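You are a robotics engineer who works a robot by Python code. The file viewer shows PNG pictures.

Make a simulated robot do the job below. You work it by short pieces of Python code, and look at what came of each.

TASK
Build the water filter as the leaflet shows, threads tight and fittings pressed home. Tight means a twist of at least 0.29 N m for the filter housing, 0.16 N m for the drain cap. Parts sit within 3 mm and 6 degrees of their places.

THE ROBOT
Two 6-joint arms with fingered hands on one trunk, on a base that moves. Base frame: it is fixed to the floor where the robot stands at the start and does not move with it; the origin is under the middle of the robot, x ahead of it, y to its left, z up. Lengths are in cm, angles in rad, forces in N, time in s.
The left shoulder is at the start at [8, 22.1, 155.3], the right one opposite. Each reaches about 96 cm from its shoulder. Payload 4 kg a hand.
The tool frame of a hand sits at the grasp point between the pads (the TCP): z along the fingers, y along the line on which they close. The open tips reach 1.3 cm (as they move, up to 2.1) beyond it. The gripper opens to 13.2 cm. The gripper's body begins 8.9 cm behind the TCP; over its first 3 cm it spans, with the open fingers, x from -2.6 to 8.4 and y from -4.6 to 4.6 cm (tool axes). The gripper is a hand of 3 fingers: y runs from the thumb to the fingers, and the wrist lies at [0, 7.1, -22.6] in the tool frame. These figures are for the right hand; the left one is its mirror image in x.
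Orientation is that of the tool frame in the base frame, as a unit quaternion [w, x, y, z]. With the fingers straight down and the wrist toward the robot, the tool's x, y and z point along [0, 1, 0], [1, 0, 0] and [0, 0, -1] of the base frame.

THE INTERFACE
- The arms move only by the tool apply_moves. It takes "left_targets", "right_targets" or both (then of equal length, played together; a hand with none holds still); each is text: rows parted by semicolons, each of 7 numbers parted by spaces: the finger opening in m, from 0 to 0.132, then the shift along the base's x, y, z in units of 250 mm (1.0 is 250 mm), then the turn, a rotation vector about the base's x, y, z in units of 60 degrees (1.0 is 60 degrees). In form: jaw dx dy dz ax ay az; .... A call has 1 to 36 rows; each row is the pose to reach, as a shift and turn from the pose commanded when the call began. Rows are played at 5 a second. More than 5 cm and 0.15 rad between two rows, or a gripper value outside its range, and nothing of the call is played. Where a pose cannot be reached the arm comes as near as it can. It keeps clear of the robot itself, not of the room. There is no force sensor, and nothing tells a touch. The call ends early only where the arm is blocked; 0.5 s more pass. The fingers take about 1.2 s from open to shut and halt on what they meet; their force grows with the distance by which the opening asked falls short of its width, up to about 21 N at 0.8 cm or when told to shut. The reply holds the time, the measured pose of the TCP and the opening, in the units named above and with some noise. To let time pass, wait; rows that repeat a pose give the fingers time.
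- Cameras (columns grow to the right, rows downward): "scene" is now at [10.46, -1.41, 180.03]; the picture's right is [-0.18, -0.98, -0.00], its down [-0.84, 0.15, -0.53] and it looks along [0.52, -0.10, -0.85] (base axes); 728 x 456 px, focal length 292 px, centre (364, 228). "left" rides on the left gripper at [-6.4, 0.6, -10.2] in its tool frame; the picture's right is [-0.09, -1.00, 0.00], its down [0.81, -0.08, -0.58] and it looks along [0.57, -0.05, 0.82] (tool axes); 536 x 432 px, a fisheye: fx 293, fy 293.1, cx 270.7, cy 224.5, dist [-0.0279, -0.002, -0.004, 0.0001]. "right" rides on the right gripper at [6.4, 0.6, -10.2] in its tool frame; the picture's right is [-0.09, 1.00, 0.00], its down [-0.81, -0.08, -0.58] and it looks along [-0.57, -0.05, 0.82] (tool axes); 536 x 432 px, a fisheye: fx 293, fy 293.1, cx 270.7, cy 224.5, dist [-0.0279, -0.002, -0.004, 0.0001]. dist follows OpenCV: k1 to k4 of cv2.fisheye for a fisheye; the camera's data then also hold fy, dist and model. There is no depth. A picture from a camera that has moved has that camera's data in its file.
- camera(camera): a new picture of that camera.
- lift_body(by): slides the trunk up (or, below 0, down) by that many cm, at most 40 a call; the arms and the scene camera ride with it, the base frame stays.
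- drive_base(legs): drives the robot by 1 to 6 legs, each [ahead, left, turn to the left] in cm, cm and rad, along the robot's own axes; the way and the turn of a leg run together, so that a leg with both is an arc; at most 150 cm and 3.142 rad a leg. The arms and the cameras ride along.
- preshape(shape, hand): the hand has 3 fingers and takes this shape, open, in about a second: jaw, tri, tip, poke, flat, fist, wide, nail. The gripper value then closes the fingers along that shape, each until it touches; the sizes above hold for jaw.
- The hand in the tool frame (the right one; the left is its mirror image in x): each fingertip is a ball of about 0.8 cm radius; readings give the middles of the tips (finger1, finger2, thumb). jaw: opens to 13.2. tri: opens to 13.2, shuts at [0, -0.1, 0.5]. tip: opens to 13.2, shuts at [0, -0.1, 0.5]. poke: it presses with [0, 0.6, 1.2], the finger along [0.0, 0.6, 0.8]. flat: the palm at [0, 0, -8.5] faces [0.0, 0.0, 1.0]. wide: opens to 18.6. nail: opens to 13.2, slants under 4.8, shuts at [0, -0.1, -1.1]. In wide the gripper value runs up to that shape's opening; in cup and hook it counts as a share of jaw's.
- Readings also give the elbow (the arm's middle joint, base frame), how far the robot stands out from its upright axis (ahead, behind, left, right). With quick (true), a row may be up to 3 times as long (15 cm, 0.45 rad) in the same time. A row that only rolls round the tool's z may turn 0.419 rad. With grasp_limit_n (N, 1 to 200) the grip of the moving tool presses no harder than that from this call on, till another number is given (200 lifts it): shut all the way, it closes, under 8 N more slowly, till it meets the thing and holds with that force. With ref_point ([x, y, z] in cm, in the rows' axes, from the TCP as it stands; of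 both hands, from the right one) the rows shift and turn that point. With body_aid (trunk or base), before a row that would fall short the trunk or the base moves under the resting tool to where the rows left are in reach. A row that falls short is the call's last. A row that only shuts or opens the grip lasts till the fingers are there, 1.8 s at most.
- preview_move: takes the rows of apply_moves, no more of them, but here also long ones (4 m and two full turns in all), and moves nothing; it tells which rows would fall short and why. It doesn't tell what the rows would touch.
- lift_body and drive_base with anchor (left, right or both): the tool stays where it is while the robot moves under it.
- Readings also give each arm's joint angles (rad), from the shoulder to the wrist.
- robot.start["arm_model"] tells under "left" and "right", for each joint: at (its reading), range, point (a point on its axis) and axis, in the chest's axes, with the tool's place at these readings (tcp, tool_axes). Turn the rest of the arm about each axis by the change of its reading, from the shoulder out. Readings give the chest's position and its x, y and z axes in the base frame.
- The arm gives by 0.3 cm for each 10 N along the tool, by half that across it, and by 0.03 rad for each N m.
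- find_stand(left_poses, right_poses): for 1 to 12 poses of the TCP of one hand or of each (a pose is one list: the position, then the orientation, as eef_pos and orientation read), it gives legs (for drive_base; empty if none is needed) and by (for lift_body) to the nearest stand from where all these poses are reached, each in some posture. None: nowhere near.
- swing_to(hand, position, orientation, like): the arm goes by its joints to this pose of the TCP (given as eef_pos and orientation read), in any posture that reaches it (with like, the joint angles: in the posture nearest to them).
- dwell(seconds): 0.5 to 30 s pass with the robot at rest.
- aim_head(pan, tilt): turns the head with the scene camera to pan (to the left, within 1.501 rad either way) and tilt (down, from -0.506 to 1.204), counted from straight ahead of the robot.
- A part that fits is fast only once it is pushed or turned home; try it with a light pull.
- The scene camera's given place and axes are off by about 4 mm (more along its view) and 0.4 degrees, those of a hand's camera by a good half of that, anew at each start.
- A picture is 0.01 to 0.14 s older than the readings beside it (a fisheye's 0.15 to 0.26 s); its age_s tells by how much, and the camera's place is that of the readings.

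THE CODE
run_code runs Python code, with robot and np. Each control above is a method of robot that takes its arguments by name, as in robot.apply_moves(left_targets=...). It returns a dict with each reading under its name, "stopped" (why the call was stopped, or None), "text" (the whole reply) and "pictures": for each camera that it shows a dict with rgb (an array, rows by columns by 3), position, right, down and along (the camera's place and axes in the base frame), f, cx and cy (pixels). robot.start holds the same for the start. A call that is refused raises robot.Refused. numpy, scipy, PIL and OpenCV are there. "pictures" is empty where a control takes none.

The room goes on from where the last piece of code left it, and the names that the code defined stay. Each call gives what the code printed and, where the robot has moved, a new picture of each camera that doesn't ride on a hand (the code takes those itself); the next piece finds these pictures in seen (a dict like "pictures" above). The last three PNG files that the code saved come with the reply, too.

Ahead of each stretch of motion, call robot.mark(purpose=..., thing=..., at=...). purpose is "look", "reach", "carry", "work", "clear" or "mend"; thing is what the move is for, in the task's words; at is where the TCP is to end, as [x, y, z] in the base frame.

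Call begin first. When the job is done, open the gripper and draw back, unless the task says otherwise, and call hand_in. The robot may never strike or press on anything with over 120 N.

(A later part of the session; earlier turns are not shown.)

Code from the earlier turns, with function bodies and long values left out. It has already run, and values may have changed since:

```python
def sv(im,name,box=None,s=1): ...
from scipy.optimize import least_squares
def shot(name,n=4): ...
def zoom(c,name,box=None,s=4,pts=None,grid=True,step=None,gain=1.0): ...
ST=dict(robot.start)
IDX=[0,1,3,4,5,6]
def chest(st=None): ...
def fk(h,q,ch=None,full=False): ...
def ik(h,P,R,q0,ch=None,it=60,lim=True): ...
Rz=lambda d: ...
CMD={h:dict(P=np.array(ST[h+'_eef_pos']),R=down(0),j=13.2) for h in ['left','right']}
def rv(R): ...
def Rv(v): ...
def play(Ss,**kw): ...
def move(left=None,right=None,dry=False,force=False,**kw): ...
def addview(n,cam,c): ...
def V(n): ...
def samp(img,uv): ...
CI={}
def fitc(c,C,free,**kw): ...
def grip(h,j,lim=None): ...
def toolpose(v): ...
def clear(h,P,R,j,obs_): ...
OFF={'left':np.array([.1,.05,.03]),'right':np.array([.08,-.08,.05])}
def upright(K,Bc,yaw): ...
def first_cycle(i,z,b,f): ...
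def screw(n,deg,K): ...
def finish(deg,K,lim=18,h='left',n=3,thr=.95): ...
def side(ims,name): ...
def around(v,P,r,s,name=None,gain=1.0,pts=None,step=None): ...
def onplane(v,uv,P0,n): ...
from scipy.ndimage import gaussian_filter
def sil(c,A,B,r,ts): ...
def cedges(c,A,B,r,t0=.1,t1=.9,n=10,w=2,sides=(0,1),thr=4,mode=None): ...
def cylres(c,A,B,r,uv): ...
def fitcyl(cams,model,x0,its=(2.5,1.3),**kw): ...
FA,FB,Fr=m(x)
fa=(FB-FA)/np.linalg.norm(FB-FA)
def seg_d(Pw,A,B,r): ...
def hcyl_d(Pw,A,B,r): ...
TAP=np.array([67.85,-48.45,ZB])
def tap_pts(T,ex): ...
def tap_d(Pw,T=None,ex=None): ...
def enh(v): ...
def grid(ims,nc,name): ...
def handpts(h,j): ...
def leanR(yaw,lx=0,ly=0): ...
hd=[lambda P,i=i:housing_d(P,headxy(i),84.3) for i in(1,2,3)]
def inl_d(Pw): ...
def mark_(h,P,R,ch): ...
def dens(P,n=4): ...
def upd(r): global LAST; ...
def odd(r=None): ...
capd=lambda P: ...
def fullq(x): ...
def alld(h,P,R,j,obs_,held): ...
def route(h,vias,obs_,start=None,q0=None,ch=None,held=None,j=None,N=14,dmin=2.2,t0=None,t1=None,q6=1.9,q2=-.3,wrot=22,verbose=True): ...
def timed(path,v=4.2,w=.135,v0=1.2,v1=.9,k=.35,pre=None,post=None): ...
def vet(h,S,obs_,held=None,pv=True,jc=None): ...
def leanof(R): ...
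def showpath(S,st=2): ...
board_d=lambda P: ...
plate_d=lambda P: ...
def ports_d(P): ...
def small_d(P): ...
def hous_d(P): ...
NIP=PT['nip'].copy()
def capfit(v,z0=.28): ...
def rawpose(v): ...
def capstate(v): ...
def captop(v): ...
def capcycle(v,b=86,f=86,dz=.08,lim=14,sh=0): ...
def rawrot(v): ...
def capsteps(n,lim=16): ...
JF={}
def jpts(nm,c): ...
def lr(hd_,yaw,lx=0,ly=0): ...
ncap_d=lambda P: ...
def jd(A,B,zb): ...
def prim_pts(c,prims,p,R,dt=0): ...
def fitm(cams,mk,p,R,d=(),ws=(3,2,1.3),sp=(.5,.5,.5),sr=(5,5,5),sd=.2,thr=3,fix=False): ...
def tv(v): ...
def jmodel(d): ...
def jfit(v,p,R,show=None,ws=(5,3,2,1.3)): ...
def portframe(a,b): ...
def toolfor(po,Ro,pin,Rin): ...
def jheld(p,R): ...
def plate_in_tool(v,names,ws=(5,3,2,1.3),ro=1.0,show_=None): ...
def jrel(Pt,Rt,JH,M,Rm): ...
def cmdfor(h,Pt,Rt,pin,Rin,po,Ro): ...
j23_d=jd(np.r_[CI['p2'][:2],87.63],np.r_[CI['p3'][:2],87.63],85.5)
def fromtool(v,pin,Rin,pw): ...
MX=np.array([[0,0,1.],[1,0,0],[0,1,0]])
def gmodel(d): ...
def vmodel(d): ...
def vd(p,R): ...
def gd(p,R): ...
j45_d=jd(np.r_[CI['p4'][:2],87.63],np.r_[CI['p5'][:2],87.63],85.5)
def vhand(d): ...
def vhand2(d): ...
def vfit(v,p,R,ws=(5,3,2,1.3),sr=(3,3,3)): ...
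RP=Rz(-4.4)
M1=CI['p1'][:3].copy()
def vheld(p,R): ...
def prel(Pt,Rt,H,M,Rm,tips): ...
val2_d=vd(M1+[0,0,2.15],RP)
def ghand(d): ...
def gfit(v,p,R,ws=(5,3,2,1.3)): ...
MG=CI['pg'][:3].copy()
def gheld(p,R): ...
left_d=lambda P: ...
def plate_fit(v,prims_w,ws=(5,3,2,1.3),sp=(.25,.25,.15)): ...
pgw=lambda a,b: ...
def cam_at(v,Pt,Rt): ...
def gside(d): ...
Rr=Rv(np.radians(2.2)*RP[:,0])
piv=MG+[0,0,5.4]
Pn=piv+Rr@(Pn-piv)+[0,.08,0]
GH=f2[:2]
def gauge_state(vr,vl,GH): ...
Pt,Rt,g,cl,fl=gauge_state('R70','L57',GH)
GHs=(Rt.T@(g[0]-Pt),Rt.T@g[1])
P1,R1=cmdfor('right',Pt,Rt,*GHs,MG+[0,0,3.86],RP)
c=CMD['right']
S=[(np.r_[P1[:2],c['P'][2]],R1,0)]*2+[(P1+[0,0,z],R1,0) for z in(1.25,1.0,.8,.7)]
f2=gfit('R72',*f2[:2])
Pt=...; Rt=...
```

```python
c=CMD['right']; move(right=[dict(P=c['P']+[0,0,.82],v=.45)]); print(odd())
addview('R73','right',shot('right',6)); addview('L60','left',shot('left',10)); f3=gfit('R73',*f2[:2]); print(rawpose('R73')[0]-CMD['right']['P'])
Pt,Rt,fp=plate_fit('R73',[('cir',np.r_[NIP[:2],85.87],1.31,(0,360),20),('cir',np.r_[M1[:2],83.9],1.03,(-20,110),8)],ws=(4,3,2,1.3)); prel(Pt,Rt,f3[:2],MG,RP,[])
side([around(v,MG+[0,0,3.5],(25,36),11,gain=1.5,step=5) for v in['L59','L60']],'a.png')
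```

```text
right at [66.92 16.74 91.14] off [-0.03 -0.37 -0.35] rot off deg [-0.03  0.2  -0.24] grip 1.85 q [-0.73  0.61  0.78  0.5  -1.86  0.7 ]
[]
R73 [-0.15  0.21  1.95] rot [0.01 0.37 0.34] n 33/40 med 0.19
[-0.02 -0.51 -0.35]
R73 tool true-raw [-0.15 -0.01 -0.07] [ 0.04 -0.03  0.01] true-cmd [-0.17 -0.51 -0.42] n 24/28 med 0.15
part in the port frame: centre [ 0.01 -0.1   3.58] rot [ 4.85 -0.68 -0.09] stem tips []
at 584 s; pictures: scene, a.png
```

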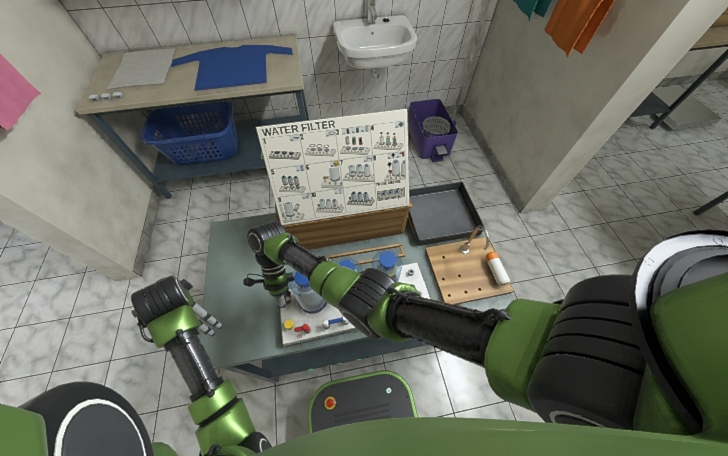

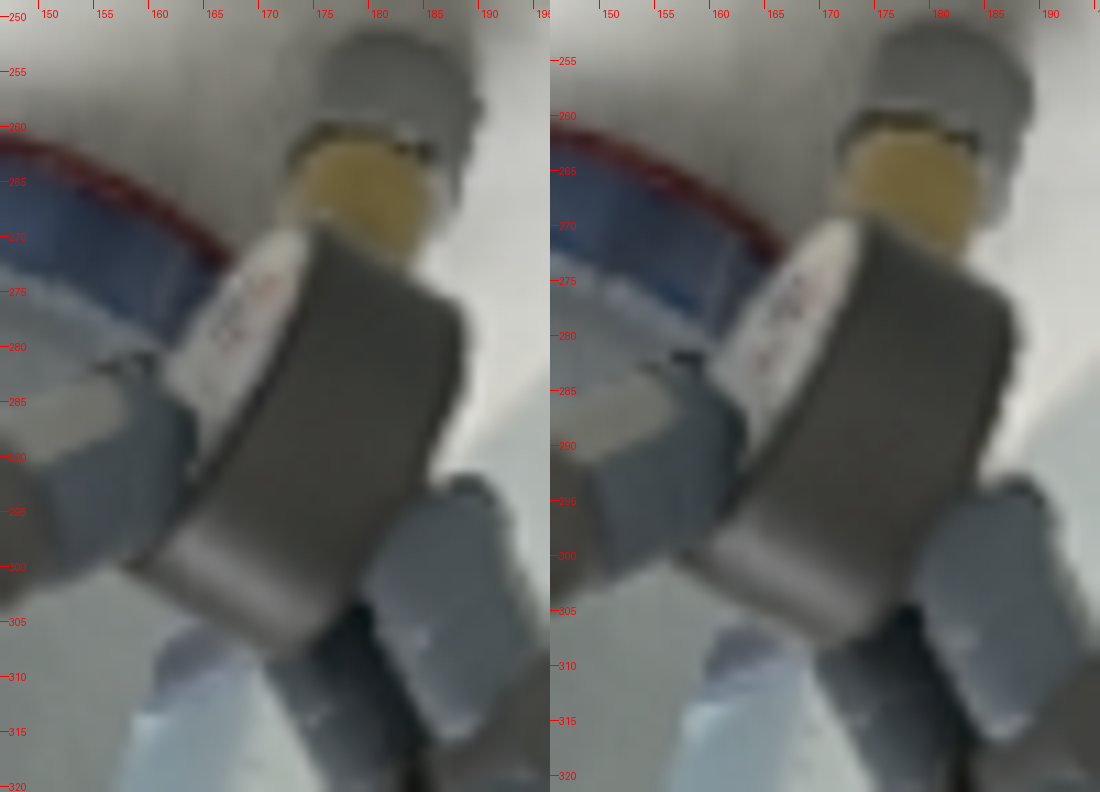

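```python
def sideR(h,tilt=0):
    z=np.array([np.cos(np.radians(h)),np.sin(np.radians(h)),0]); x=np.array([0,0,1.]); return np.stack([x,np.cross(z,x),z],1)
cp,cR=chest(); M6=CI['p6'][:3].copy()
def sols(P,R,ch):
    out=[]
    for s in[[0,.2,0,1,a,b,c] for a in(-1.5,0,1.5) for b in(-1.3,1.3) for c in(-2,0,2)]:
        q,e=ik('right',np.array(P,float),R,s,ch,it=70)
        if e<1e-3 and not any(np.abs(q-o).max()<.05 for o in out): out.append(q)
    return out
for back,dz in[(0,-4),(0,-12),(10,-8),(10,-16),(18,-12),(18,-20)]:
    ch=(cp+cR@[-back,0,0]+[0,0,dz],cR)
    for h in(-20,0,20,35):
        a=sols(np.r_[TAP[:2],90],sideR(h-5.5),ch); b=sols(np.r_[M6[:2],94.5],sideR(h-4.4),ch)
        print(back,dz,h,'pick',[q[IDX].round(2).tolist() for q in a],'place',[q[IDX].round(2).tolist() for q in b])
```

```text
0 -4 -20 pick [[0.85, 0.04, 0.97, -1.38, 1.28, 2.55], [0.85, 0.04, 0.97, 1.76, -1.28, -0.59]] place [[-0.91, -0.67, 1.64, -2.36, -0.78, -2.19], [-0.91, -0.67, 1.64, 0.79, 0.78, 0.95]]
0 -4 0 pick [[0.97, 0.3, 0.6, 1.5, -1.66, -0.67], [0.97, 0.3, 0.6, -1.64, 1.66, 2.47]] place [[0.66, -0.66, 1.63, -1.47, 1.43, 2.54], [0.66, -0.66, 1.63, 1.67, -1.43, -0.6]]
0 -4 20 pick [] place [[0.89, -0.49, 1.57, 1.37, -1.92, -0.52], [0.89, -0.49, 1.57, -1.77, 1.92, 2.62]]
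0 -4 35 pick [] place []
0 -12 -20 pick [[0.85, -0.09, 1.38, 1.67, -1.23, -0.3], [0.85, -0.09, 1.38, -1.47, 1.24, 2.84]] place [[-0.9, -0.8, 1.95, -2.19, -0.65, -2.41], [-0.9, -0.8, 1.95, 0.95, 0.65, 0.74]]
0 -12 0 pick [[0.96, 0.11, 1.15, 1.54, -1.68, -0.31], [0.97, 0.11, 1.15, -1.61, 1.68, 2.83]] place [[0.66, -0.78, 1.95, -1.5, 1.41, 2.73], [0.66, -0.78, 1.95, 1.64, -1.41, -0.41]]
0 -12 20 pick [[0.98, 0.39, 0.74, 1.36, -2.0, -0.48], [0.98, 0.39, 0.74, -1.78, 2.0, 2.66]] place [[0.89, -0.59, 1.88, 1.45, -1.96, -0.3], [0.89, -0.59, 1.88, -1.69, 1.96, 2.84]]
0 -12 35 pick [] place []
10 -8 -20 pick [[0.66, 0.18, 0.92, -1.31, 1.09, 2.61], [0.66, 0.18, 0.92, 1.83, -1.09, -0.53]] place [[-0.31, -0.54, 1.73, -0.19, 0.39, 1.75]]
10 -8 0 pick [[0.78, 0.46, 0.48, 1.61, -1.51, -0.62], [0.78, 0.46, 0.48, -1.53, 1.52, 2.52]] place [[0.25, -0.52, 1.72, -1.33, 1.03, 2.71], [0.25, -0.52, 1.72, 1.81, -1.03, -0.43]]
10 -8 20 pick [] place [[0.52, -0.36, 1.62, 1.56, -1.61, -0.31], [0.52, -0.36, 1.62, -1.58, 1.61, 2.84]]
10 -8 35 pick [] place [[0.57, -0.21, 1.51, 1.47, -1.91, -0.29], [0.57, -0.21, 1.51, -1.67, 1.91, 2.85]]
10 -16 -20 pick [[0.66, 0.07, 1.32, 1.68, -1.04, -0.2], [0.66, 0.07, 1.32, -1.47, 1.04, 2.94]] place [[-0.31, -0.63, 2.02, -0.4, 0.19, 1.97], [-0.31, -0.63, 2.02, 2.74, -0.19, -1.17]]
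10 -16 0 pick [[0.78, 0.26, 1.08, 1.59, -1.5, -0.23], [0.78, 0.26, 1.08, -1.55, 1.5, 2.91]] place [[0.25, -0.59, 2.01, 1.68, -0.99, -0.19], [0.25, -0.6, 2.01, -1.47, 0.99, 2.95]]
10 -16 20 pick [[0.83, 0.6, 0.52, 1.43, -1.86, -0.47], [0.83, 0.6, 0.52, -1.71, 1.86, 2.67]] place [[0.52, -0.42, 1.91, 1.57, -1.61, -0.08]]
10 -16 35 pick [] place [[0.57, -0.27, 1.79, 1.56, -1.92, -0.04]]
18 -12 -20 pick [[0.55, 0.34, 0.84, 1.86, -0.98, -0.48], [0.55, 0.34, 0.84, -1.28, 0.98, 2.66]] place [[-0.2, -0.4, 1.77, -0.78, 0.27, 2.33], [-0.2, -0.4, 1.77, 2.36, -0.27, -0.81]]
18 -12 0 pick [] place [[0.16, -0.36, 1.75, 1.72, -0.91, -0.23], [0.16, -0.36, 1.75, -1.43, 0.91, 2.91]]
18 -12 20 pick [] place [[0.38, -0.21, 1.63, 1.59, -1.47, -0.15], [0.38, -0.21, 1.63, -1.55, 1.47, 2.99]]
18 -12 35 pick [] place [[0.45, -0.06, 1.48, 1.54, -1.79, -0.15], [0.45, -0.06, 1.48, -1.6, 1.79, 2.99]]
18 -20 -20 pick [[0.55, 0.23, 1.23, 1.65, -0.93, -0.13], [0.55, 0.23, 1.23, -1.49, 0.93, 3.01]] place [[-0.2, -0.44, 2.04, -1.73, 0.19, -2.98], [-0.2, -0.44, 2.04, 1.41, -0.19, 0.16]]
18 -20 0 pick [[0.67, 0.42, 0.95, 1.61, -1.4, -0.19], [0.67, 0.42, 0.95, -1.54, 1.4, 2.95]] place [[0.16, -0.4, 2.01, 1.54, -0.9, 0.05]]
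18 -20 20 pick [] place [[0.38, -0.24, 1.89, 1.56, -1.47, 0.08]]
18 -20 35 pick [] place [[0.45, -0.09, 1.75, 1.59, -1.79, 0.09]]
at 584 s; pictures: none, as the robot has not moved
```

```python
def elb(q,ch): return ch[1].T@(fk('right',q,ch,True)[2][2]-ch[0])
for dz in(0,-5):
    ch=(cp+[0,0,dz],cR)
    for h in(-25,-35,-45,-55):
        a=sols(np.r_[TAP[:2],90],sideR(h-5.5),ch); b=sols(np.r_[M6[:2],94],sideR(h-4.4),ch)
        print(dz,h,'pick',[(q[IDX].round(2).tolist(),elb(q,ch).round(0).tolist()) for q in a if q[5]<0],'place',[(q[IDX].round(2).tolist(),elb(q,ch).round(0).tolist()) for q in b])
```

```text
0 -25 pick [([0.8, 0.12, 0.7, 1.92, -1.22, -0.81], [13.0, -28.0, -37.0])] place [([-1.07, -0.55, 1.42, -2.16, -0.99, -2.26], [-0.0, -36.0, -34.0]), ([-1.07, -0.55, 1.42, 0.99, 0.99, 0.88], [-0.0, -36.0, -34.0])]
0 -35 pick [([0.68, 0.04, 0.8, 2.15, -1.02, -0.89], [12.0, -25.0, -37.0])] place [([-1.18, -0.47, 1.39, -1.9, -1.17, -2.42], [2.0, -35.0, -35.0]), ([-1.19, -0.47, 1.39, 1.24, 1.17, 0.72], [2.0, -35.0, -35.0])]
0 -45 pick [([0.54, 0.01, 0.84, 2.48, -0.84, -1.09], [11.0, -24.0, -37.0])] place [([-1.19, -0.38, 1.35, -1.76, -1.3, -2.51], [4.0, -32.0, -36.0]), ([-1.19, -0.38, 1.35, 1.38, 1.3, 0.63], [4.0, -32.0, -36.0])]
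0 -55 pick [] place [([-1.16, -0.29, 1.29, -1.67, -1.41, -2.56], [5.0, -28.0, -37.0]), ([-1.16, -0.29, 1.29, 1.47, 1.41, 0.58], [5.0, -29.0, -37.0])]
-5 -25 pick [([0.8, -0.03, 1.08, 1.83, -1.15, -0.57], [10.0, -24.0, -38.0])] place [([-1.07, -0.64, 1.65, -2.08, -0.92, -2.4], [-2.0, -39.0, -32.0]), ([-1.07, -0.64, 1.65, 1.07, 0.92, 0.74], [-2.0, -39.0, -32.0])]
-5 -35 pick [([0.68, -0.08, 1.14, 2.02, -0.91, -0.67], [8.0, -22.0, -38.0])] place [([-1.18, -0.56, 1.62, -1.84, -1.13, -2.57], [1.0, -37.0, -34.0]), ([-1.18, -0.56, 1.62, 1.3, 1.13, 0.57], [1.0, -37.0, -34.0])]
-5 -45 pick [([0.54, -0.11, 1.16, 2.34, -0.68, -0.89], [7.0, -22.0, -38.0])] place [([-1.19, -0.47, 1.58, -1.72, -1.28, -2.66], [3.0, -35.0, -35.0]), ([-1.19, -0.47, 1.58, 1.42, 1.28, 0.48], [3.0, -35.0, -35.0])]
-5 -55 pick [([0.39, -0.1, 1.16, 2.84, -0.53, -1.31], [8.0, -22.0, -38.0])] place [([-1.16, -0.37, 1.52, -1.65, -1.4, -2.71], [4.0, -31.0, -36.0]), ([-1.16, -0.37, 1.52, 1.49, 1.4, 0.43], [4.0, -31.0, -36.0])]
at 584 s; pictures: none, as the robot has not moved
```

```python
FC=FA+fa*(56.93-52.5); MF,RFq=portframe('pf2','pf1'); print(FC,MF,np.degrees(rv(RFq)),np.linalg.norm(CI['pf2'][:2]-CI['pf1'][:2]))
for dz in(0,-4,-8):
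    ch=(cp+[0,0,dz],cR)
    for yw in(90,-90):
        for L in(16,24):
            a=sols(FC+[0,0,.5],lr(-5.45,yw,0,-L),ch); b=sols(MF+[0,0,3.5],lr(-4.3,yw,0,-L),ch); b2=sols(MF+[0,0,6],lr(-4.3,yw,0,-L),ch)
            g=lambda a:[q[IDX].round(2).tolist() for q in a if q[5]<0]
            print(dz,yw,L,'pick',g(a),'place',g(b),'hover',g(b2))
for yw in(90,-90): print(yw,[(L,[round(float(clear('right',MF+[0,0,3.5],lr(-4.3,yw,0,-L),j,hd)[0]),1) for j in(3.8,5.2)]) for L in(12,16,20,24,28)])
```

```text
[ 56.91 -54.41  84.91] [ 60.29 -25.19  85.51] [ 0.    0.   -4.33] 8.022040823618058
0 90 16 pick [[0.74, 0.26, 1.17, -0.33, -1.15, -2.24]] place [[0.06, -0.09, 1.7, -0.42, -1.57, -1.67]] hover [[0.06, -0.1, 1.78, -0.42, -1.63, -1.7]]
0 90 24 pick [[0.79, 0.34, 1.05, -0.21, -1.19, -2.32]] place [[0.15, -0.08, 1.68, -0.27, -1.55, -1.76]] hover [[0.15, -0.08, 1.76, -0.27, -1.62, -1.78]]
0 -90 16 pick [] place [[0.42, 0.02, 1.46, 0.9, -1.89, 1.23]] hover [[0.42, 0.01, 1.55, 0.92, -1.94, 1.29]]
0 -90 24 pick [] place [[0.48, 0.07, 1.35, 1.0, -1.95, 1.18]] hover [[0.48, 0.05, 1.44, 1.03, -1.99, 1.26]]
-4 90 16 pick [[0.74, 0.24, 1.32, -0.31, -1.27, -2.28]] place [[0.06, -0.09, 1.82, -0.42, -1.67, -1.72]] hover [[0.06, -0.09, 1.89, -0.42, -1.74, -1.75]]
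-4 90 24 pick [[0.79, 0.31, 1.21, -0.2, -1.32, -2.35]] place [[0.15, -0.08, 1.8, -0.27, -1.66, -1.79]] hover [[0.15, -0.08, 1.87, -0.28, -1.73, -1.81]]
-4 -90 16 pick [[0.91, 0.72, 0.4, 0.56, -1.94, 0.62]] place [[0.42, 0.01, 1.6, 0.94, -1.97, 1.33]] hover [[0.42, 0.0, 1.67, 0.96, -2.01, 1.4]]
-4 -90 24 pick [] place [[0.48, 0.05, 1.49, 1.05, -2.02, 1.3]] hover []
-8 90 16 pick [[0.74, 0.23, 1.44, -0.31, -1.39, -2.32]] place [[0.06, -0.08, 1.92, -0.43, -1.78, -1.77]] hover [[0.06, -0.07, 1.98, -0.43, -1.85, -1.8]]
-8 90 24 pick [[0.79, 0.3, 1.35, -0.19, -1.44, -2.37]] place [[0.15, -0.07, 1.91, -0.28, -1.77, -1.83]] hover [[0.15, -0.06, 1.97, -0.28, -1.85, -1.85]]
-8 -90 16 pick [] place [] hover []
-8 -90 24 pick [] place [] hover []
90 [(12, [0.4, 0.0]), (16, [0.8, 0.5]), (20, [1.2, 0.9]), (24, [1.5, 1.1]), (28, [1.8, 1.3])]
-90 [(12, [0.6, 0.3]), (16, [1.0, 0.7]), (20, [1.4, 1.1]), (24, [1.7, 1.3]), (28, [1.9, 1.5])]
at 584 s; pictures: none, as the robot has not moved
```

```python
robot.mark(purpose='clear',thing='gauge',at=[66.6,17.2,93.5])
grip('right',4.2)
gauge2_d=gd(MG+[0,0,3.6],RP); RF=lr(-5.45,90,0,-24); OFF['right']=np.array([.03,-.16,.07])
Pj=FC-RF@np.array([0,.0,.6])-OFF['right']; Pj0=Pj+RF@[0,0,-3.0]
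OBS=[hous_d,tap_d,inl_d,j45_d,j23_d,val2_d,gauge2_d,ports_d,plate_d,board_d,left_d]
c=dict(CMD['right']); st=dict(P=c['P']+[0,-.1,2.0],R=c['R'],j=4.2)
path=route('right',[([58,18,97],lr(-5,5,-16,-4)),([51,5,97],lr(-5,25,-22,-8)),([51,-20,95],lr(-5,55,-14,-14)),([52,-42,93],lr(-5,75,-6,-20)),(Pj0,RF)],OBS,start=st,j=(4.2,5.7),t0=[-1.2,.4,1.0],t1=RF@[0,0,-2.5],dmin=3.0,q6=1.93,q2=-.34,N=18)
S=timed(path,v0=1.4,pre=(c['P'],1.3),post=(Pj,1.1),v1=1.3); showpath(S,3); ok=vet('right',S,OBS)
```

```text
right at [66.97 16.75 91.37] off [ 0.02 -0.36 -0.12] rot off deg [ 0.05  0.11 -0.24] grip 4.28 q [-0.73  0.6   0.78  0.5  -1.86  0.7 ]
tips [[1.21, 2.87, 0.42], [-1.16, 2.91, 0.47], [-0.05, -2.87, 0.22]]
   [66.95 17.08 92.12] yaw -5 lean [-2. -5.] j 4.2
   [63.95 18.19 94.75] yaw 2 lean [-13.  -7.] j 4.3
   [55.84 14.78 96.02] yaw 19 lean [-24. -14.] j 4.5
   [52.56  3.26 95.32] yaw 37 lean [-21. -22.] j 4.8
   [52.4  -8.93 94.47] yaw 50 lean [-14. -24.] j 5.0
   [ 52.39 -21.14  94.42] yaw 58 lean [-10. -22.] j 5.1
   [ 52.65 -33.36  94.44] yaw 65 lean [ -8. -20.] j 5.3
   [ 53.44 -45.53  93.79] yaw 73 lean [ -7. -20.] j 5.4
   [ 55.76 -54.8   90.58] yaw 81 lean [ -4. -22.] j 5.6
   [ 56.8  -55.14  86.85] yaw 85 lean [ -2. -24.] j 5.7
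30 rows; q2 min -0.34 q4 min 0.79 |q6| max 1.93 q7 -2.35..0.73 err 0.000 clear [1.69 2.9  0.63 3.96 5.26 4.66 1.06 5.37 6.75 0.82 4.91]
every row is in reach
at 586 s; pictures: scene
```

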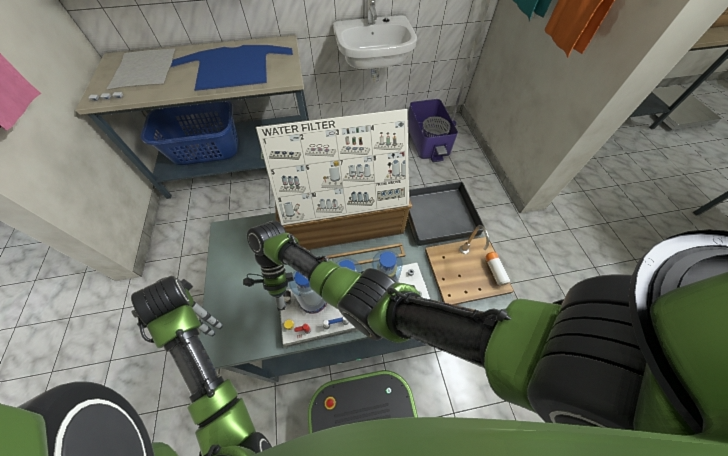

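```python
print([round(float(alld('right',P,R,j,[gauge2_d],None)[0]),1) for P,R,j in S[:8]])
robot.mark(purpose='reach',thing='inline filter',at=[float(x) for x in Pj])
play({'right':S}); print(odd()); addview('R74','right',shot('right',6)); sv(V('R74'),'a.png',s=2)
addview('L61','left',shot('left',10)); addview('S9','scene',shot('scene',30)); side([around('L61',MG+[0,0,2.5],(30,36),10,gain=1.4,step=5),around('S9',[61,8,88],(36,30),12,step=10)],'b.png')
```

```text
[1.1, 1.6, 1.8, 2.7, 3.9, 5.9, 8.3, 10.6]
right at [ 56.72 -54.8   85.19] off [-0.14 -0.31 -0.2 ] rot off deg [ 0.3   0.35 -0.1 ] grip 5.62 q [ 0.79  0.34  1.05 -0.21 -1.2  -2.33]
[]
at 593 s; pictures: scene, a.png, b.png
```

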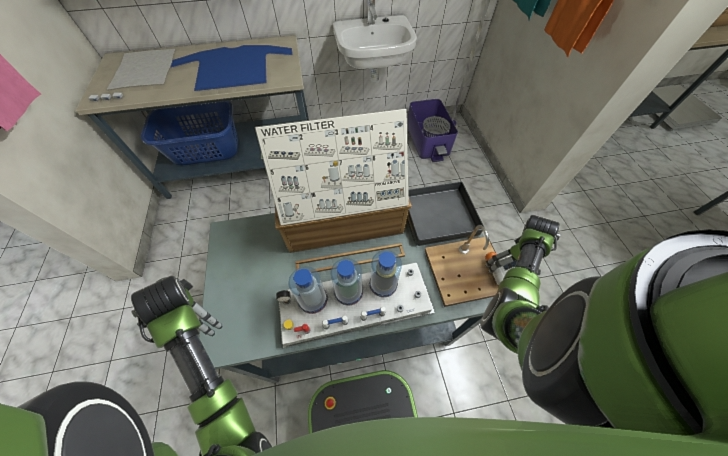

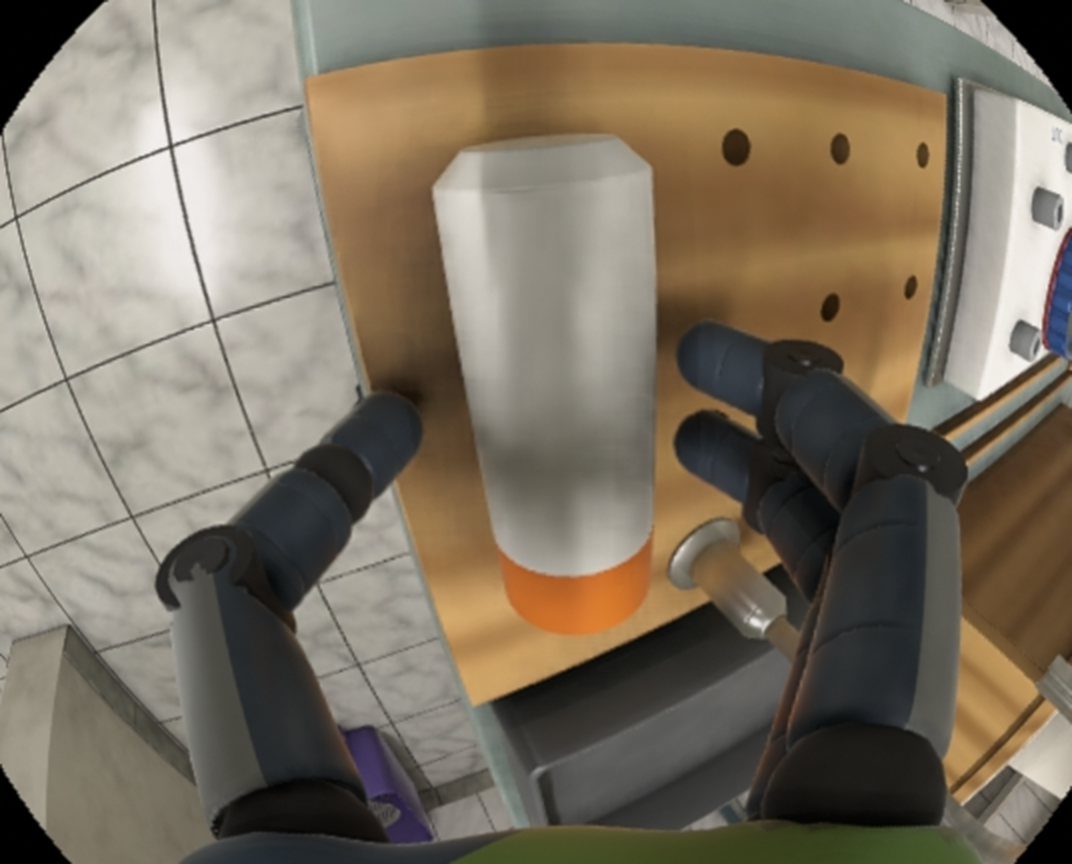

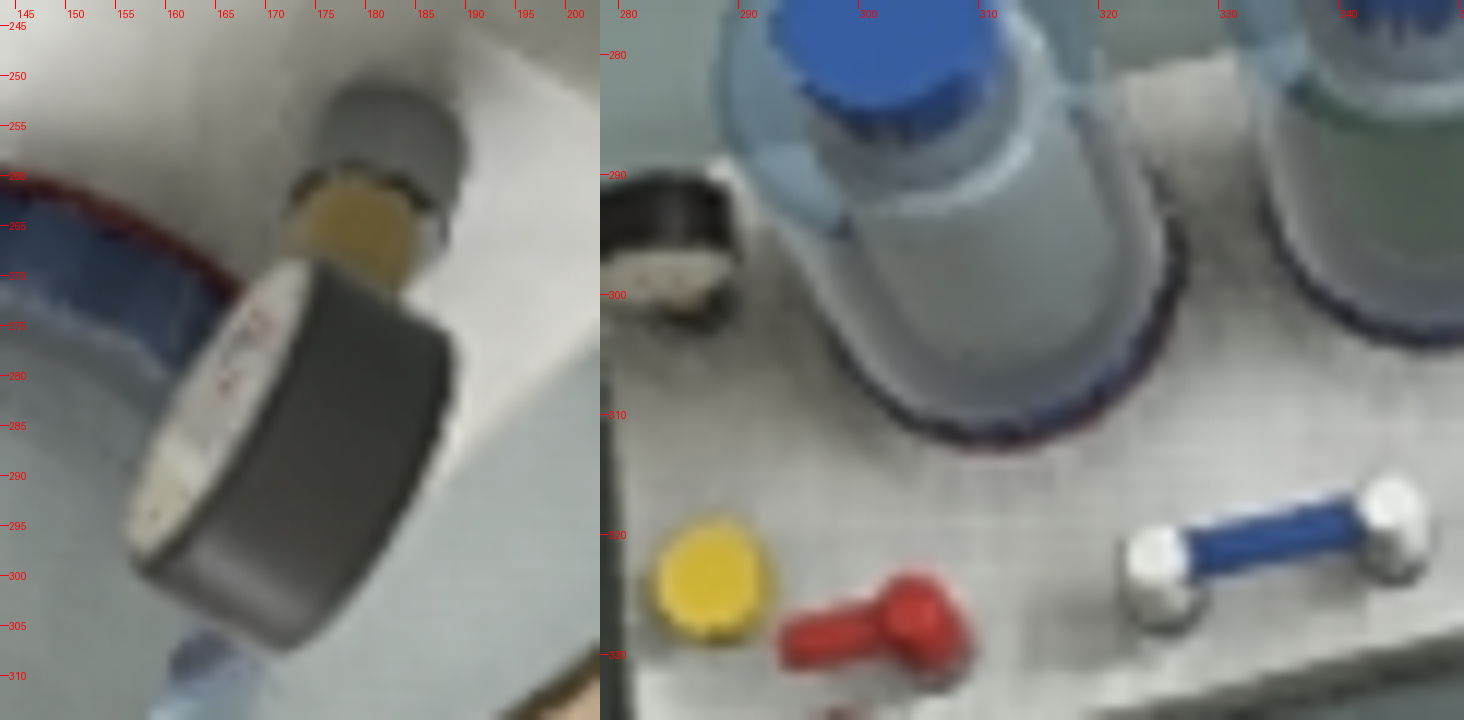

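```python
def fhand(d):
    r,xo,xf,xc,rf,xb=d
    return [('cyl',[-4.8,0,0],[-2.4,0,0],r,k,7) for k in(0,1)]+[('cyl',[2.2,0,0],[4.6,0,0],r,k,5) for k in(0,1)]+[('cir',[xo,0,0],r,(50,180),12,MX),('cir',[xc,0,0],r,(60,170),10,MX),('cir',[xf,0,0],rf,(245,345),8,MX),('cir',[xf,0,0],rf,(65,165),8,MX),('cir',[xb,0,0],r,(70,160),8,MX)]
P,R=toolpose('R74'); pf0=R.T@(FC-P); Rf0=R.T@Rz(-5.45); print(pf0)
f=fitm(tv('R74'),fhand,pf0,Rf0,[2.0,3.0,-5.8,-5.1,1.4,5.1],ws=(6,4,3,2,1.3),sd=.15,sr=(.01,1,1),sp=(.03,.25,.25)); print(f[0],np.degrees(rv(Rf0.T@f[1])),f[2],f[4]); FD=f[2]; F0=(f[0],f[1])
zoom(tv('R74'),'a.png',(200,50,345,330),4,pts=f[5][0],gain=1.0)
```

```text
[0.04 0.35 0.45]
[0.04 0.45 0.41] [-0.    0.59 -0.04] [ 1.99  2.96 -5.82 -5.3   1.4   5.16] n 69/70 med 0.09
at 593 s; pictures: a.png
```

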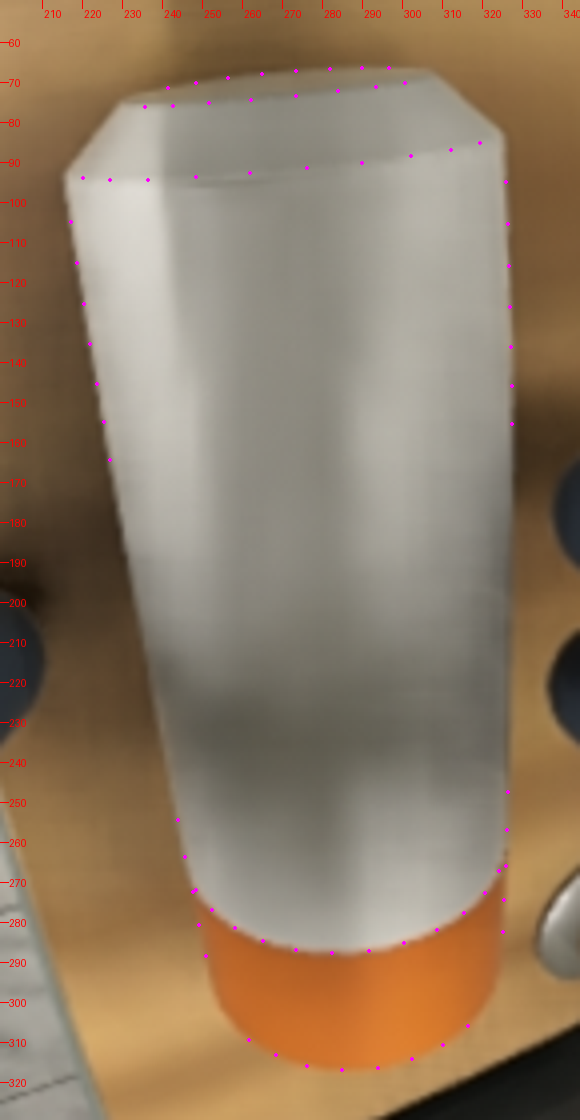

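```python
addview('S10','scene',shot('scene',30))
c=CMD['right']; Pn=c['P']+c['R']@[0,.33,-.15]
play({'right':[((Pn+c['P'])/2,c['R'],5.2),(Pn,c['R'],4.8),(Pn,c['R'],0)]},grasp_limit_n=12); print(ST['right_fingertips'])
def ffit(v,p,R,ws=(6,4,3,2,1.3)):
    f=fitm(tv(v),lambda d:fhand(FD),p,R,[],ws=ws,sp=(.3,.3,.3),sr=(.01,3,3)); print(v,f[0],'rot',np.degrees(rv(F0[1].T@f[1])),f[4]); return f
addview('R75g','right',shot('right',5)); fg=ffit('R75g',[.04,.12,.45],F0[1]); addview('S11','scene',shot('scene',30))
robot.mark(purpose='carry',thing='inline filter',at=[60.3,-25.4,89])
if 3.3<ST['right_grip_width']<4.2:
    c=CMD['right']; move(right=[dict(P=c['P']+[0,0,3.4],v=.9)]); print(odd(),ST['right_fingertips'])
    addview('R75','right',shot('right',6)); f1=ffit('R75',*fg[:2]); addview('S12','scene',shot('scene',40))
    side([zoom(tv(v),None,(170,40,380,340),3,pts=g[5][0]) for v,g in[('R75g',fg),('R75',f1)]],'a.png')
    side([around(v,FC+[0,0,0],(20,24),13,step=5,gain=1.2) for v in['S10','S11','S12']],'b.png')
```

```text
right at [ 56.75 -54.55  85.51] off [-0.13 -0.3  -0.15] rot off deg [ 0.3   0.35 -0.1 ] grip 3.6 q [ 0.79  0.33  1.07 -0.21 -1.21 -2.33]
[[1.19, 2.48, 0.57], [-1.17, 2.52, 0.52], [0.01, -2.57, 0.25]]
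R75g [0.   0.03 0.46] rot [ 0.    0.   -0.02] n 70/70 med 0.13
right at [ 56.85 -54.53  88.85] off [-0.03 -0.28 -0.21] rot off deg [ 0.3   0.35 -0.1 ] grip 3.57 q [ 0.79  0.3   1.21 -0.2  -1.32 -2.35]
[] [[1.19, 2.48, 0.57], [-1.17, 2.52, 0.52], [0.01, -2.57, 0.25]]
R75 [-0.    0.04  0.49] rot [ 0.    0.02 -0.04] n 67/70 med 0.15
at 596 s; pictures: scene, a.png, b.png
```

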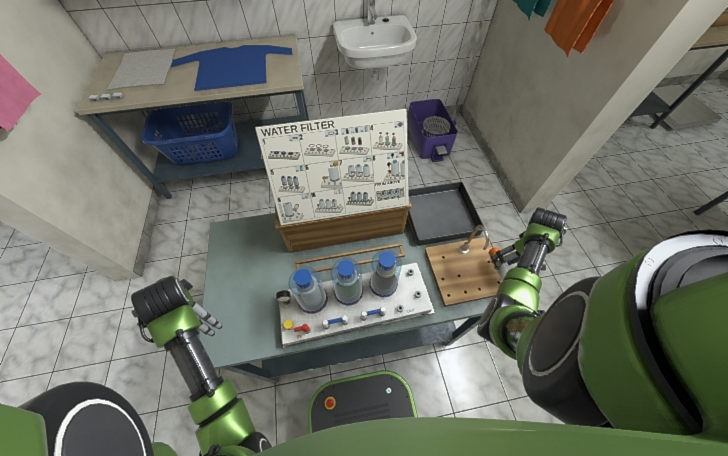

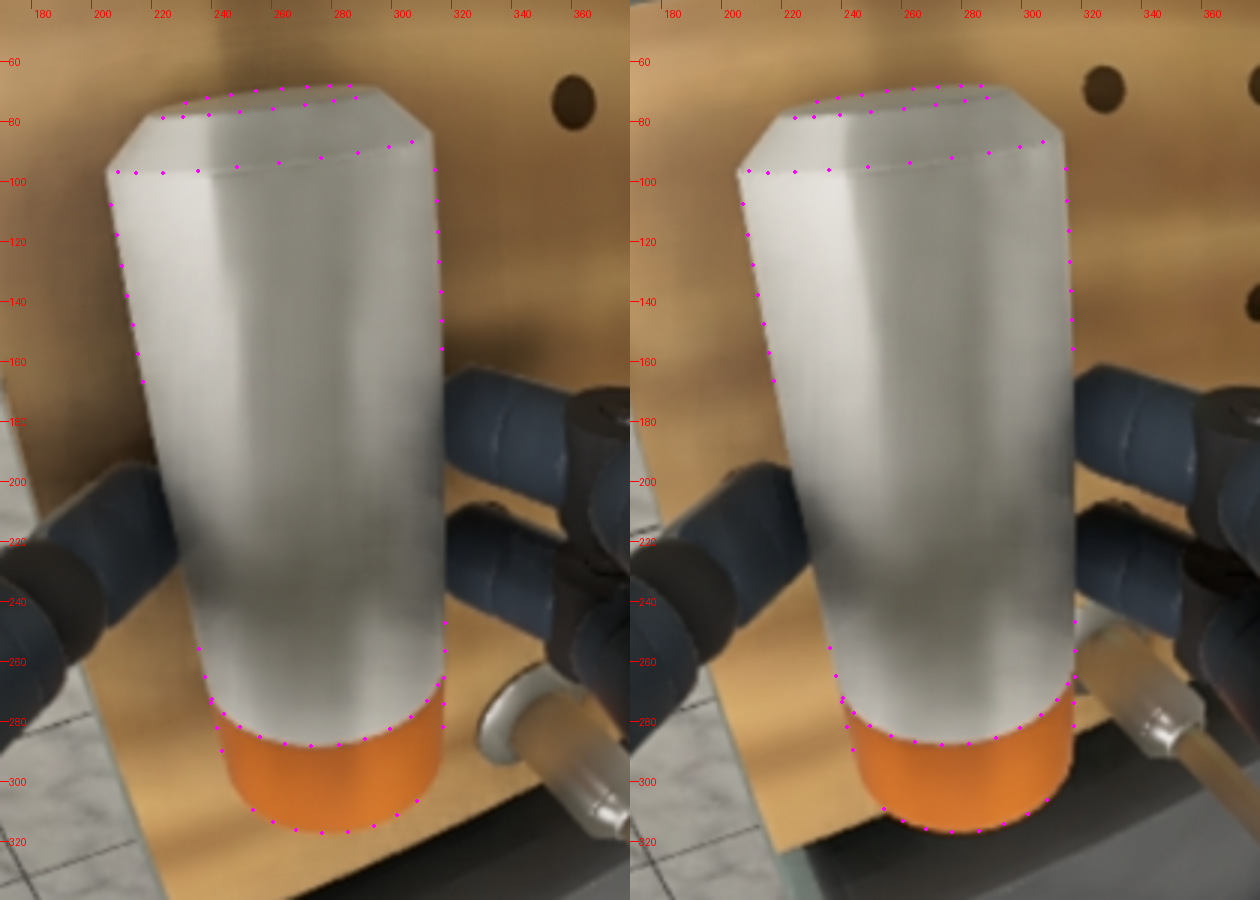

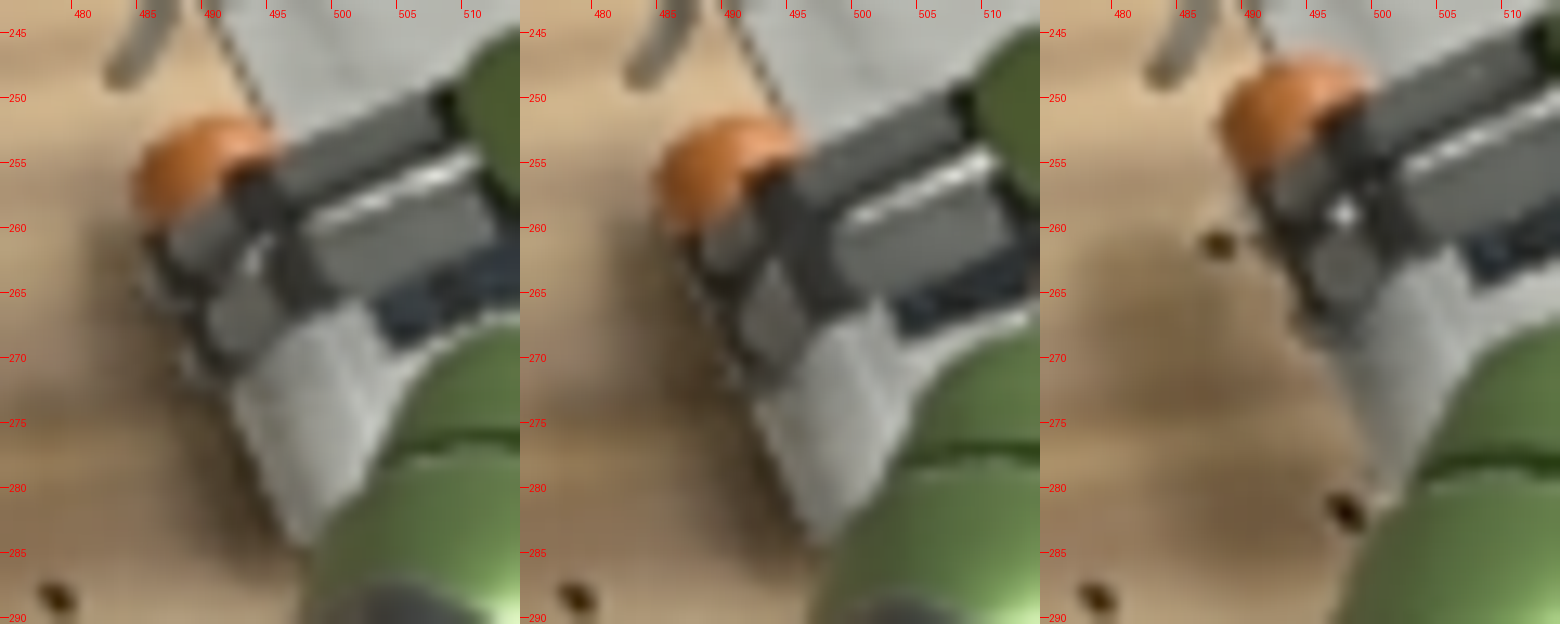

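```python
FH=(f1[0]+f1[1]@[-.04,0,0],f1[1]@Rv(np.radians([1.0,0,0])))
def fheld(p,R): return np.array([np.r_[p+R@[x,0,0],2.1] for x in np.linspace(-4,4,5)]+[np.r_[p+R@[x,0,z],r] for x in(-4,4) for z,r in((-2.5,.9),(-4.0,.55))])
Ph,Rh=toolfor(MF+[0,0,2.98+2.4],RFq,*FH); Ph-=np.array([-.05,-.2,-.05]); held=fheld(*FH)
OBS=[hous_d,tap_d,j45_d,ports_d,plate_d,board_d]
path=route('right',[([53,-50,92],lr(-5,90,-3,-24)),([54,-36,93],lr(-5,90,-3,-24)),(Ph,Rh)],OBS,held=held,j=3.6,t0=[-1,.5,1],t1=[-.3,-1.5,.6],dmin=2.6,q6=1.93,q2=-.34)
S=[(P,R,0) for P,R,j in timed(path,v0=1.6,v=3.8)]; showpath(S,2)
if vet('right',S,OBS,held,jc=3.6):
    play({'right':S}); print(odd()); addview('R76','right',shot('right',8)); addview('L62','left',shot('left',8)); sv(V('R76'),'a.png',s=2); f2=ffit('R76',*f1[:2]); print(ST['right_fingertips'])
```

```text
[ 56.37 -53.67  89.44] yaw 85 lean [ -2. -24.] j 0.0
   [ 55.06 -48.66  90.43] yaw 85 lean [ -3. -23.] j 0.0
   [ 55.97 -41.31  91.2 ] yaw 86 lean [ -4. -23.] j 0.0
   [ 57.84 -34.13  91.83] yaw 86 lean [ -3. -23.] j 0.0
   [ 59.49 -28.51  91.9 ] yaw 86 lean [ -2. -23.] j 0.0
   [ 60.25 -25.67  91.48] yaw 86 lean [ -2. -23.] j 0.0
12 rows; q2 min -0.09 q4 min 1.27 |q6| max 1.62 q7 -2.35..-1.76 err 0.000 clear [ 1.58  2.59 10.45  0.79  2.49  2.74]
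every row is in reach
right at [ 60.23 -25.44  91.33] off [-0.13 -0.22 -0.04] rot off deg [-0.04  0.33 -0.27] grip 3.56 q [ 0.14 -0.09  1.77 -0.29 -1.62 -1.77]
[]
R76 [-0.02  0.04  0.52] rot [-0.   -0.05 -0.07] n 65/70 med 0.16
[[1.19, 2.48, 0.57], [-1.17, 2.52, 0.52], [0.01, -2.57, 0.25]]
at 599 s; pictures: scene, a.png
```

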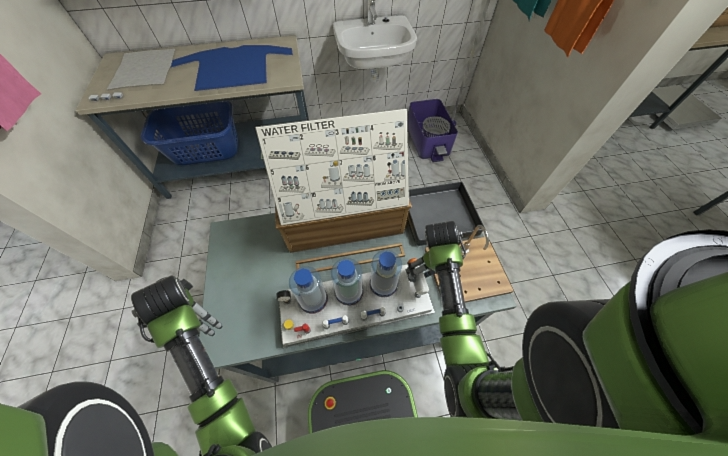

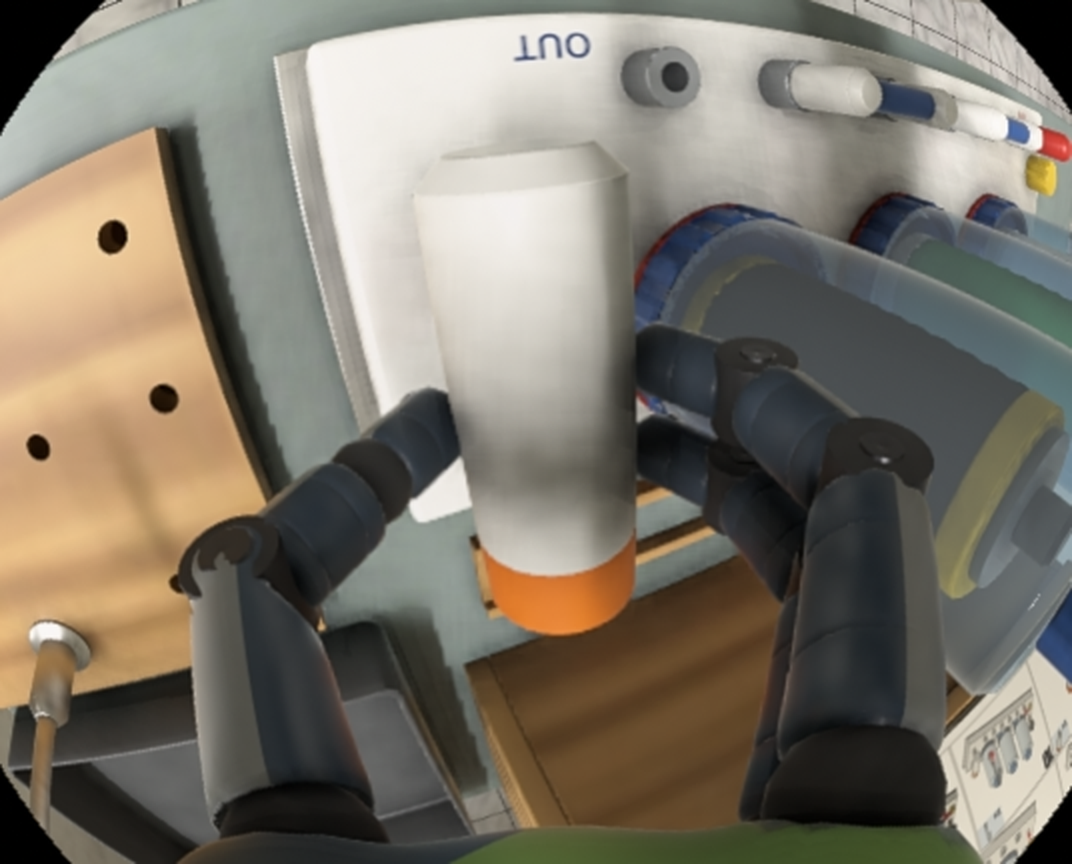

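```python
M5=CI['p5'][:3].copy()
PR6=[('cir',M6,.5,(0,360),14),('cir',M6,1.03,(0,360),14),('cir',np.r_[M6[:2],83.9],1.03,(200,330),8),('cir',np.r_[M5[:2],83.9],1.03,(200,330),8),('cyl',np.r_[M5[:2],85.9],np.r_[M5[:2],87.9],.9,0,5),('cyl',np.r_[M5[:2],85.9],np.r_[M5[:2],87.9],.9,1,5)]
Pt,Rt,fp=plate_fit('R76',PR6); FH=(f2[0]+f2[1]@[-.04,0,0],f2[1]@Rv(np.radians([1.0,0,0])))
prel(Pt,Rt,FH,MF,RFq,[[4,0,-4.45],[-4,0,-4.45]]); cc=cam_at('R76',Pt,Rt)
for nm,C in[('jBl',JF['B'][1]),('jAl',JF['A'][1])]:
    print(nm,C[:2],[fitc(cc,np.r_[C[:2],z,.52],[0,1],search=6,scales=(1,),pol=1)[0][:3] for z in(81.7,82.0)])
zoom(tv('R76'),'a.png',(295,5,455,75),9,pts=fp[5][0],gain=1.2)
```

```text
R76 tool true-raw [-0.11 -0.22  0.07] [-0.67  0.    0.03] true-cmd [-0.16 -0.5  -0.07] n 51/54 med 0.16
part in the port frame: centre [-0.07 -0.31  5.33] rot [-0.74  0.22 -0.28] stem tips [array([ 3.92, -0.38,  0.87]), array([-4.08, -0.34,  0.9 ])]
jBl [ 53.51 -35.66] [array([ 53.69, -35.72,  81.7 ]), array([ 53.69, -35.58,  82.  ])]
jAl [ 59.51 -36.27] [array([ 59.76, -36.3 ,  81.7 ]), array([ 59.66, -36.18,  82.  ])]
at 599 s; pictures: a.png
```

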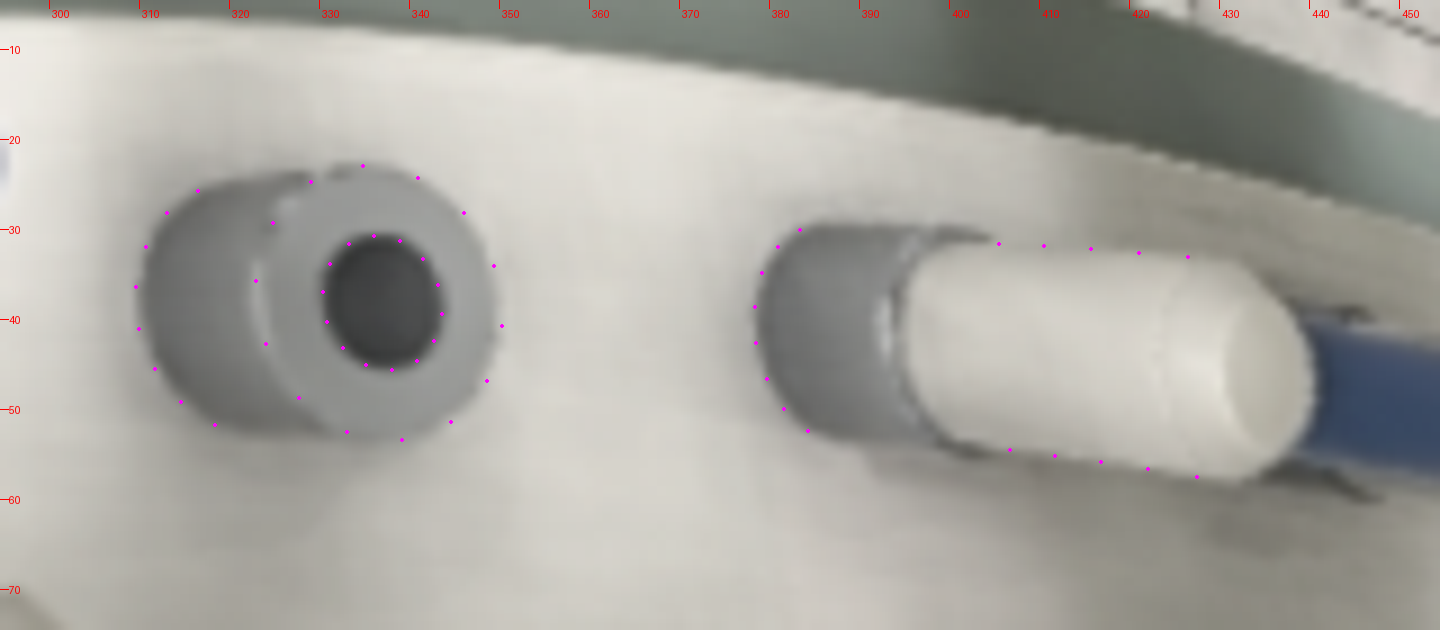

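```python
def fitm(cams,mk,p,R,d=(),ws=(3,2,1.3),sp=(.5,.5,.5),sr=(5,5,5),sd=.2,thr=3):
    cams=cams if isinstance(cams,list) else [cams]; p0=np.array(p,float); Ra=R; d0=np.array(d,float); x=np.zeros(6+len(d0)); imgs=[gaussian_filter(c['rgb'].astype(float),(.6,.6,0)) for c in cams]
    sg=np.r_[sp,np.radians(sr),np.full(len(d0),sd)]
    def st(x): return p0+Ra@x[:3],Ra@Rv(x[3:6]),d0+x[6:]
    def pp(k,x,dt=0):
        p,R,d=st(x); m=mk(d); return prim_pts(cams[k],m[k] if len(cams)>1 and isinstance(m[0],list) else m,p,R,dt)
    rob=lambda r:np.sign(r)*np.sqrt(np.log1p((r/.7)**2))*.7
    for w in ws:
        D=[]
        for k,img in enumerate(imgs):
            P=pp(k,x); t=pp(k,x,.005)-P; nr=np.stack([t[:,1],-t[:,0]],1); nr/=np.linalg.norm(nr,axis=1)[:,None]
            ds=np.arange(-w,w+.01,.1); q=P[None]+ds[:,None,None]*nr[None]; g=np.linalg.norm(samp(img,q+.5*nr)-samp(img,q-.5*nr),axis=-1)
            kk=g.argmax(0); ww=np.maximum(g-g.max(0)*.75,0)*(np.abs(ds[:,None]-ds[kk])<1.3); off=(ww*ds[:,None]).sum(0)/np.maximum(ww.sum(0),1e-9); ok=(g.max(0)>thr)&(kk>0)&(kk<len(ds)-1)
            D.append((P+off[:,None]*nr,nr,ok))
        f=lambda y:np.r_[rob(np.concatenate([(((q-pp(k,y))*nr).sum(1))[ok] for k,(q,nr,ok) in enumerate(D)])/.8),y/sg*.7]
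        s=least_squares(f,x,x_scale=sg); x=s.x
    r=s.fun[:-len(x)]*.8; p,R,d=st(x)
    return p,R,d,[q[ok] for q,nr,ok in D],'n %d/%d med %.2f'%(len(r),sum(len(o[2]) for o in D),np.median(np.abs(r))),[pp(k,x) for k in range(len(cams))]
for pr in(PR6,PR6[:2],PR6[:2]+PR6[4:]):
    Pt,Rt,fp=plate_fit('R76',pr); prel(Pt,Rt,FH,MF,RFq,[[4,0,-4.45],[-4,0,-4.45]]); cc=cam_at('R76',Pt,Rt)
    print('   holes',[(fitc(cc,np.r_[C[:2],81.9,.52],[0,1],search=6,scales=(1,),pol=1)[0][:2]-C[:2]) for C in(JF['B'][1],JF['A'][1])])
```

```text
R76 tool true-raw [-0.11 -0.23 -0.05] [-0.23 -0.    0.03] true-cmd [-0.16 -0.52 -0.19] n 51/54 med 0.23
part in the port frame: centre [-0.07 -0.31  5.21] rot [-0.3   0.25 -0.28] stem tips [array([ 3.91, -0.36,  0.74]), array([-4.09, -0.32,  0.78])]
   holes [array([0.17, 0.18]), array([0.12, 0.19])]
R76 tool true-raw [-0.1  -0.2  -0.11] [-0.04 -0.03  0.02] true-cmd [-0.16 -0.48 -0.25] n 27/28 med 0.27
part in the port frame: centre [-0.07 -0.28  5.15] rot [-0.11  0.24 -0.29] stem tips [array([ 3.91, -0.3 ,  0.68]), array([-4.09, -0.26,  0.72])]
   holes [array([0.18, 0.27]), array([0.1 , 0.28])]
R76 tool true-raw [-0.1  -0.22 -0.08] [-0.03 -0.02  0.05] true-cmd [-0.16 -0.51 -0.22] n 36/38 med 0.23
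part in the port frame: centre [-0.06 -0.3   5.18] rot [-0.1   0.25 -0.26] stem tips [array([ 3.92, -0.33,  0.72]), array([-4.08, -0.29,  0.75])]
   holes [array([0.18, 0.24]), array([0.11, 0.24])]
at 599 s; pictures: none, as the robot has not moved
```

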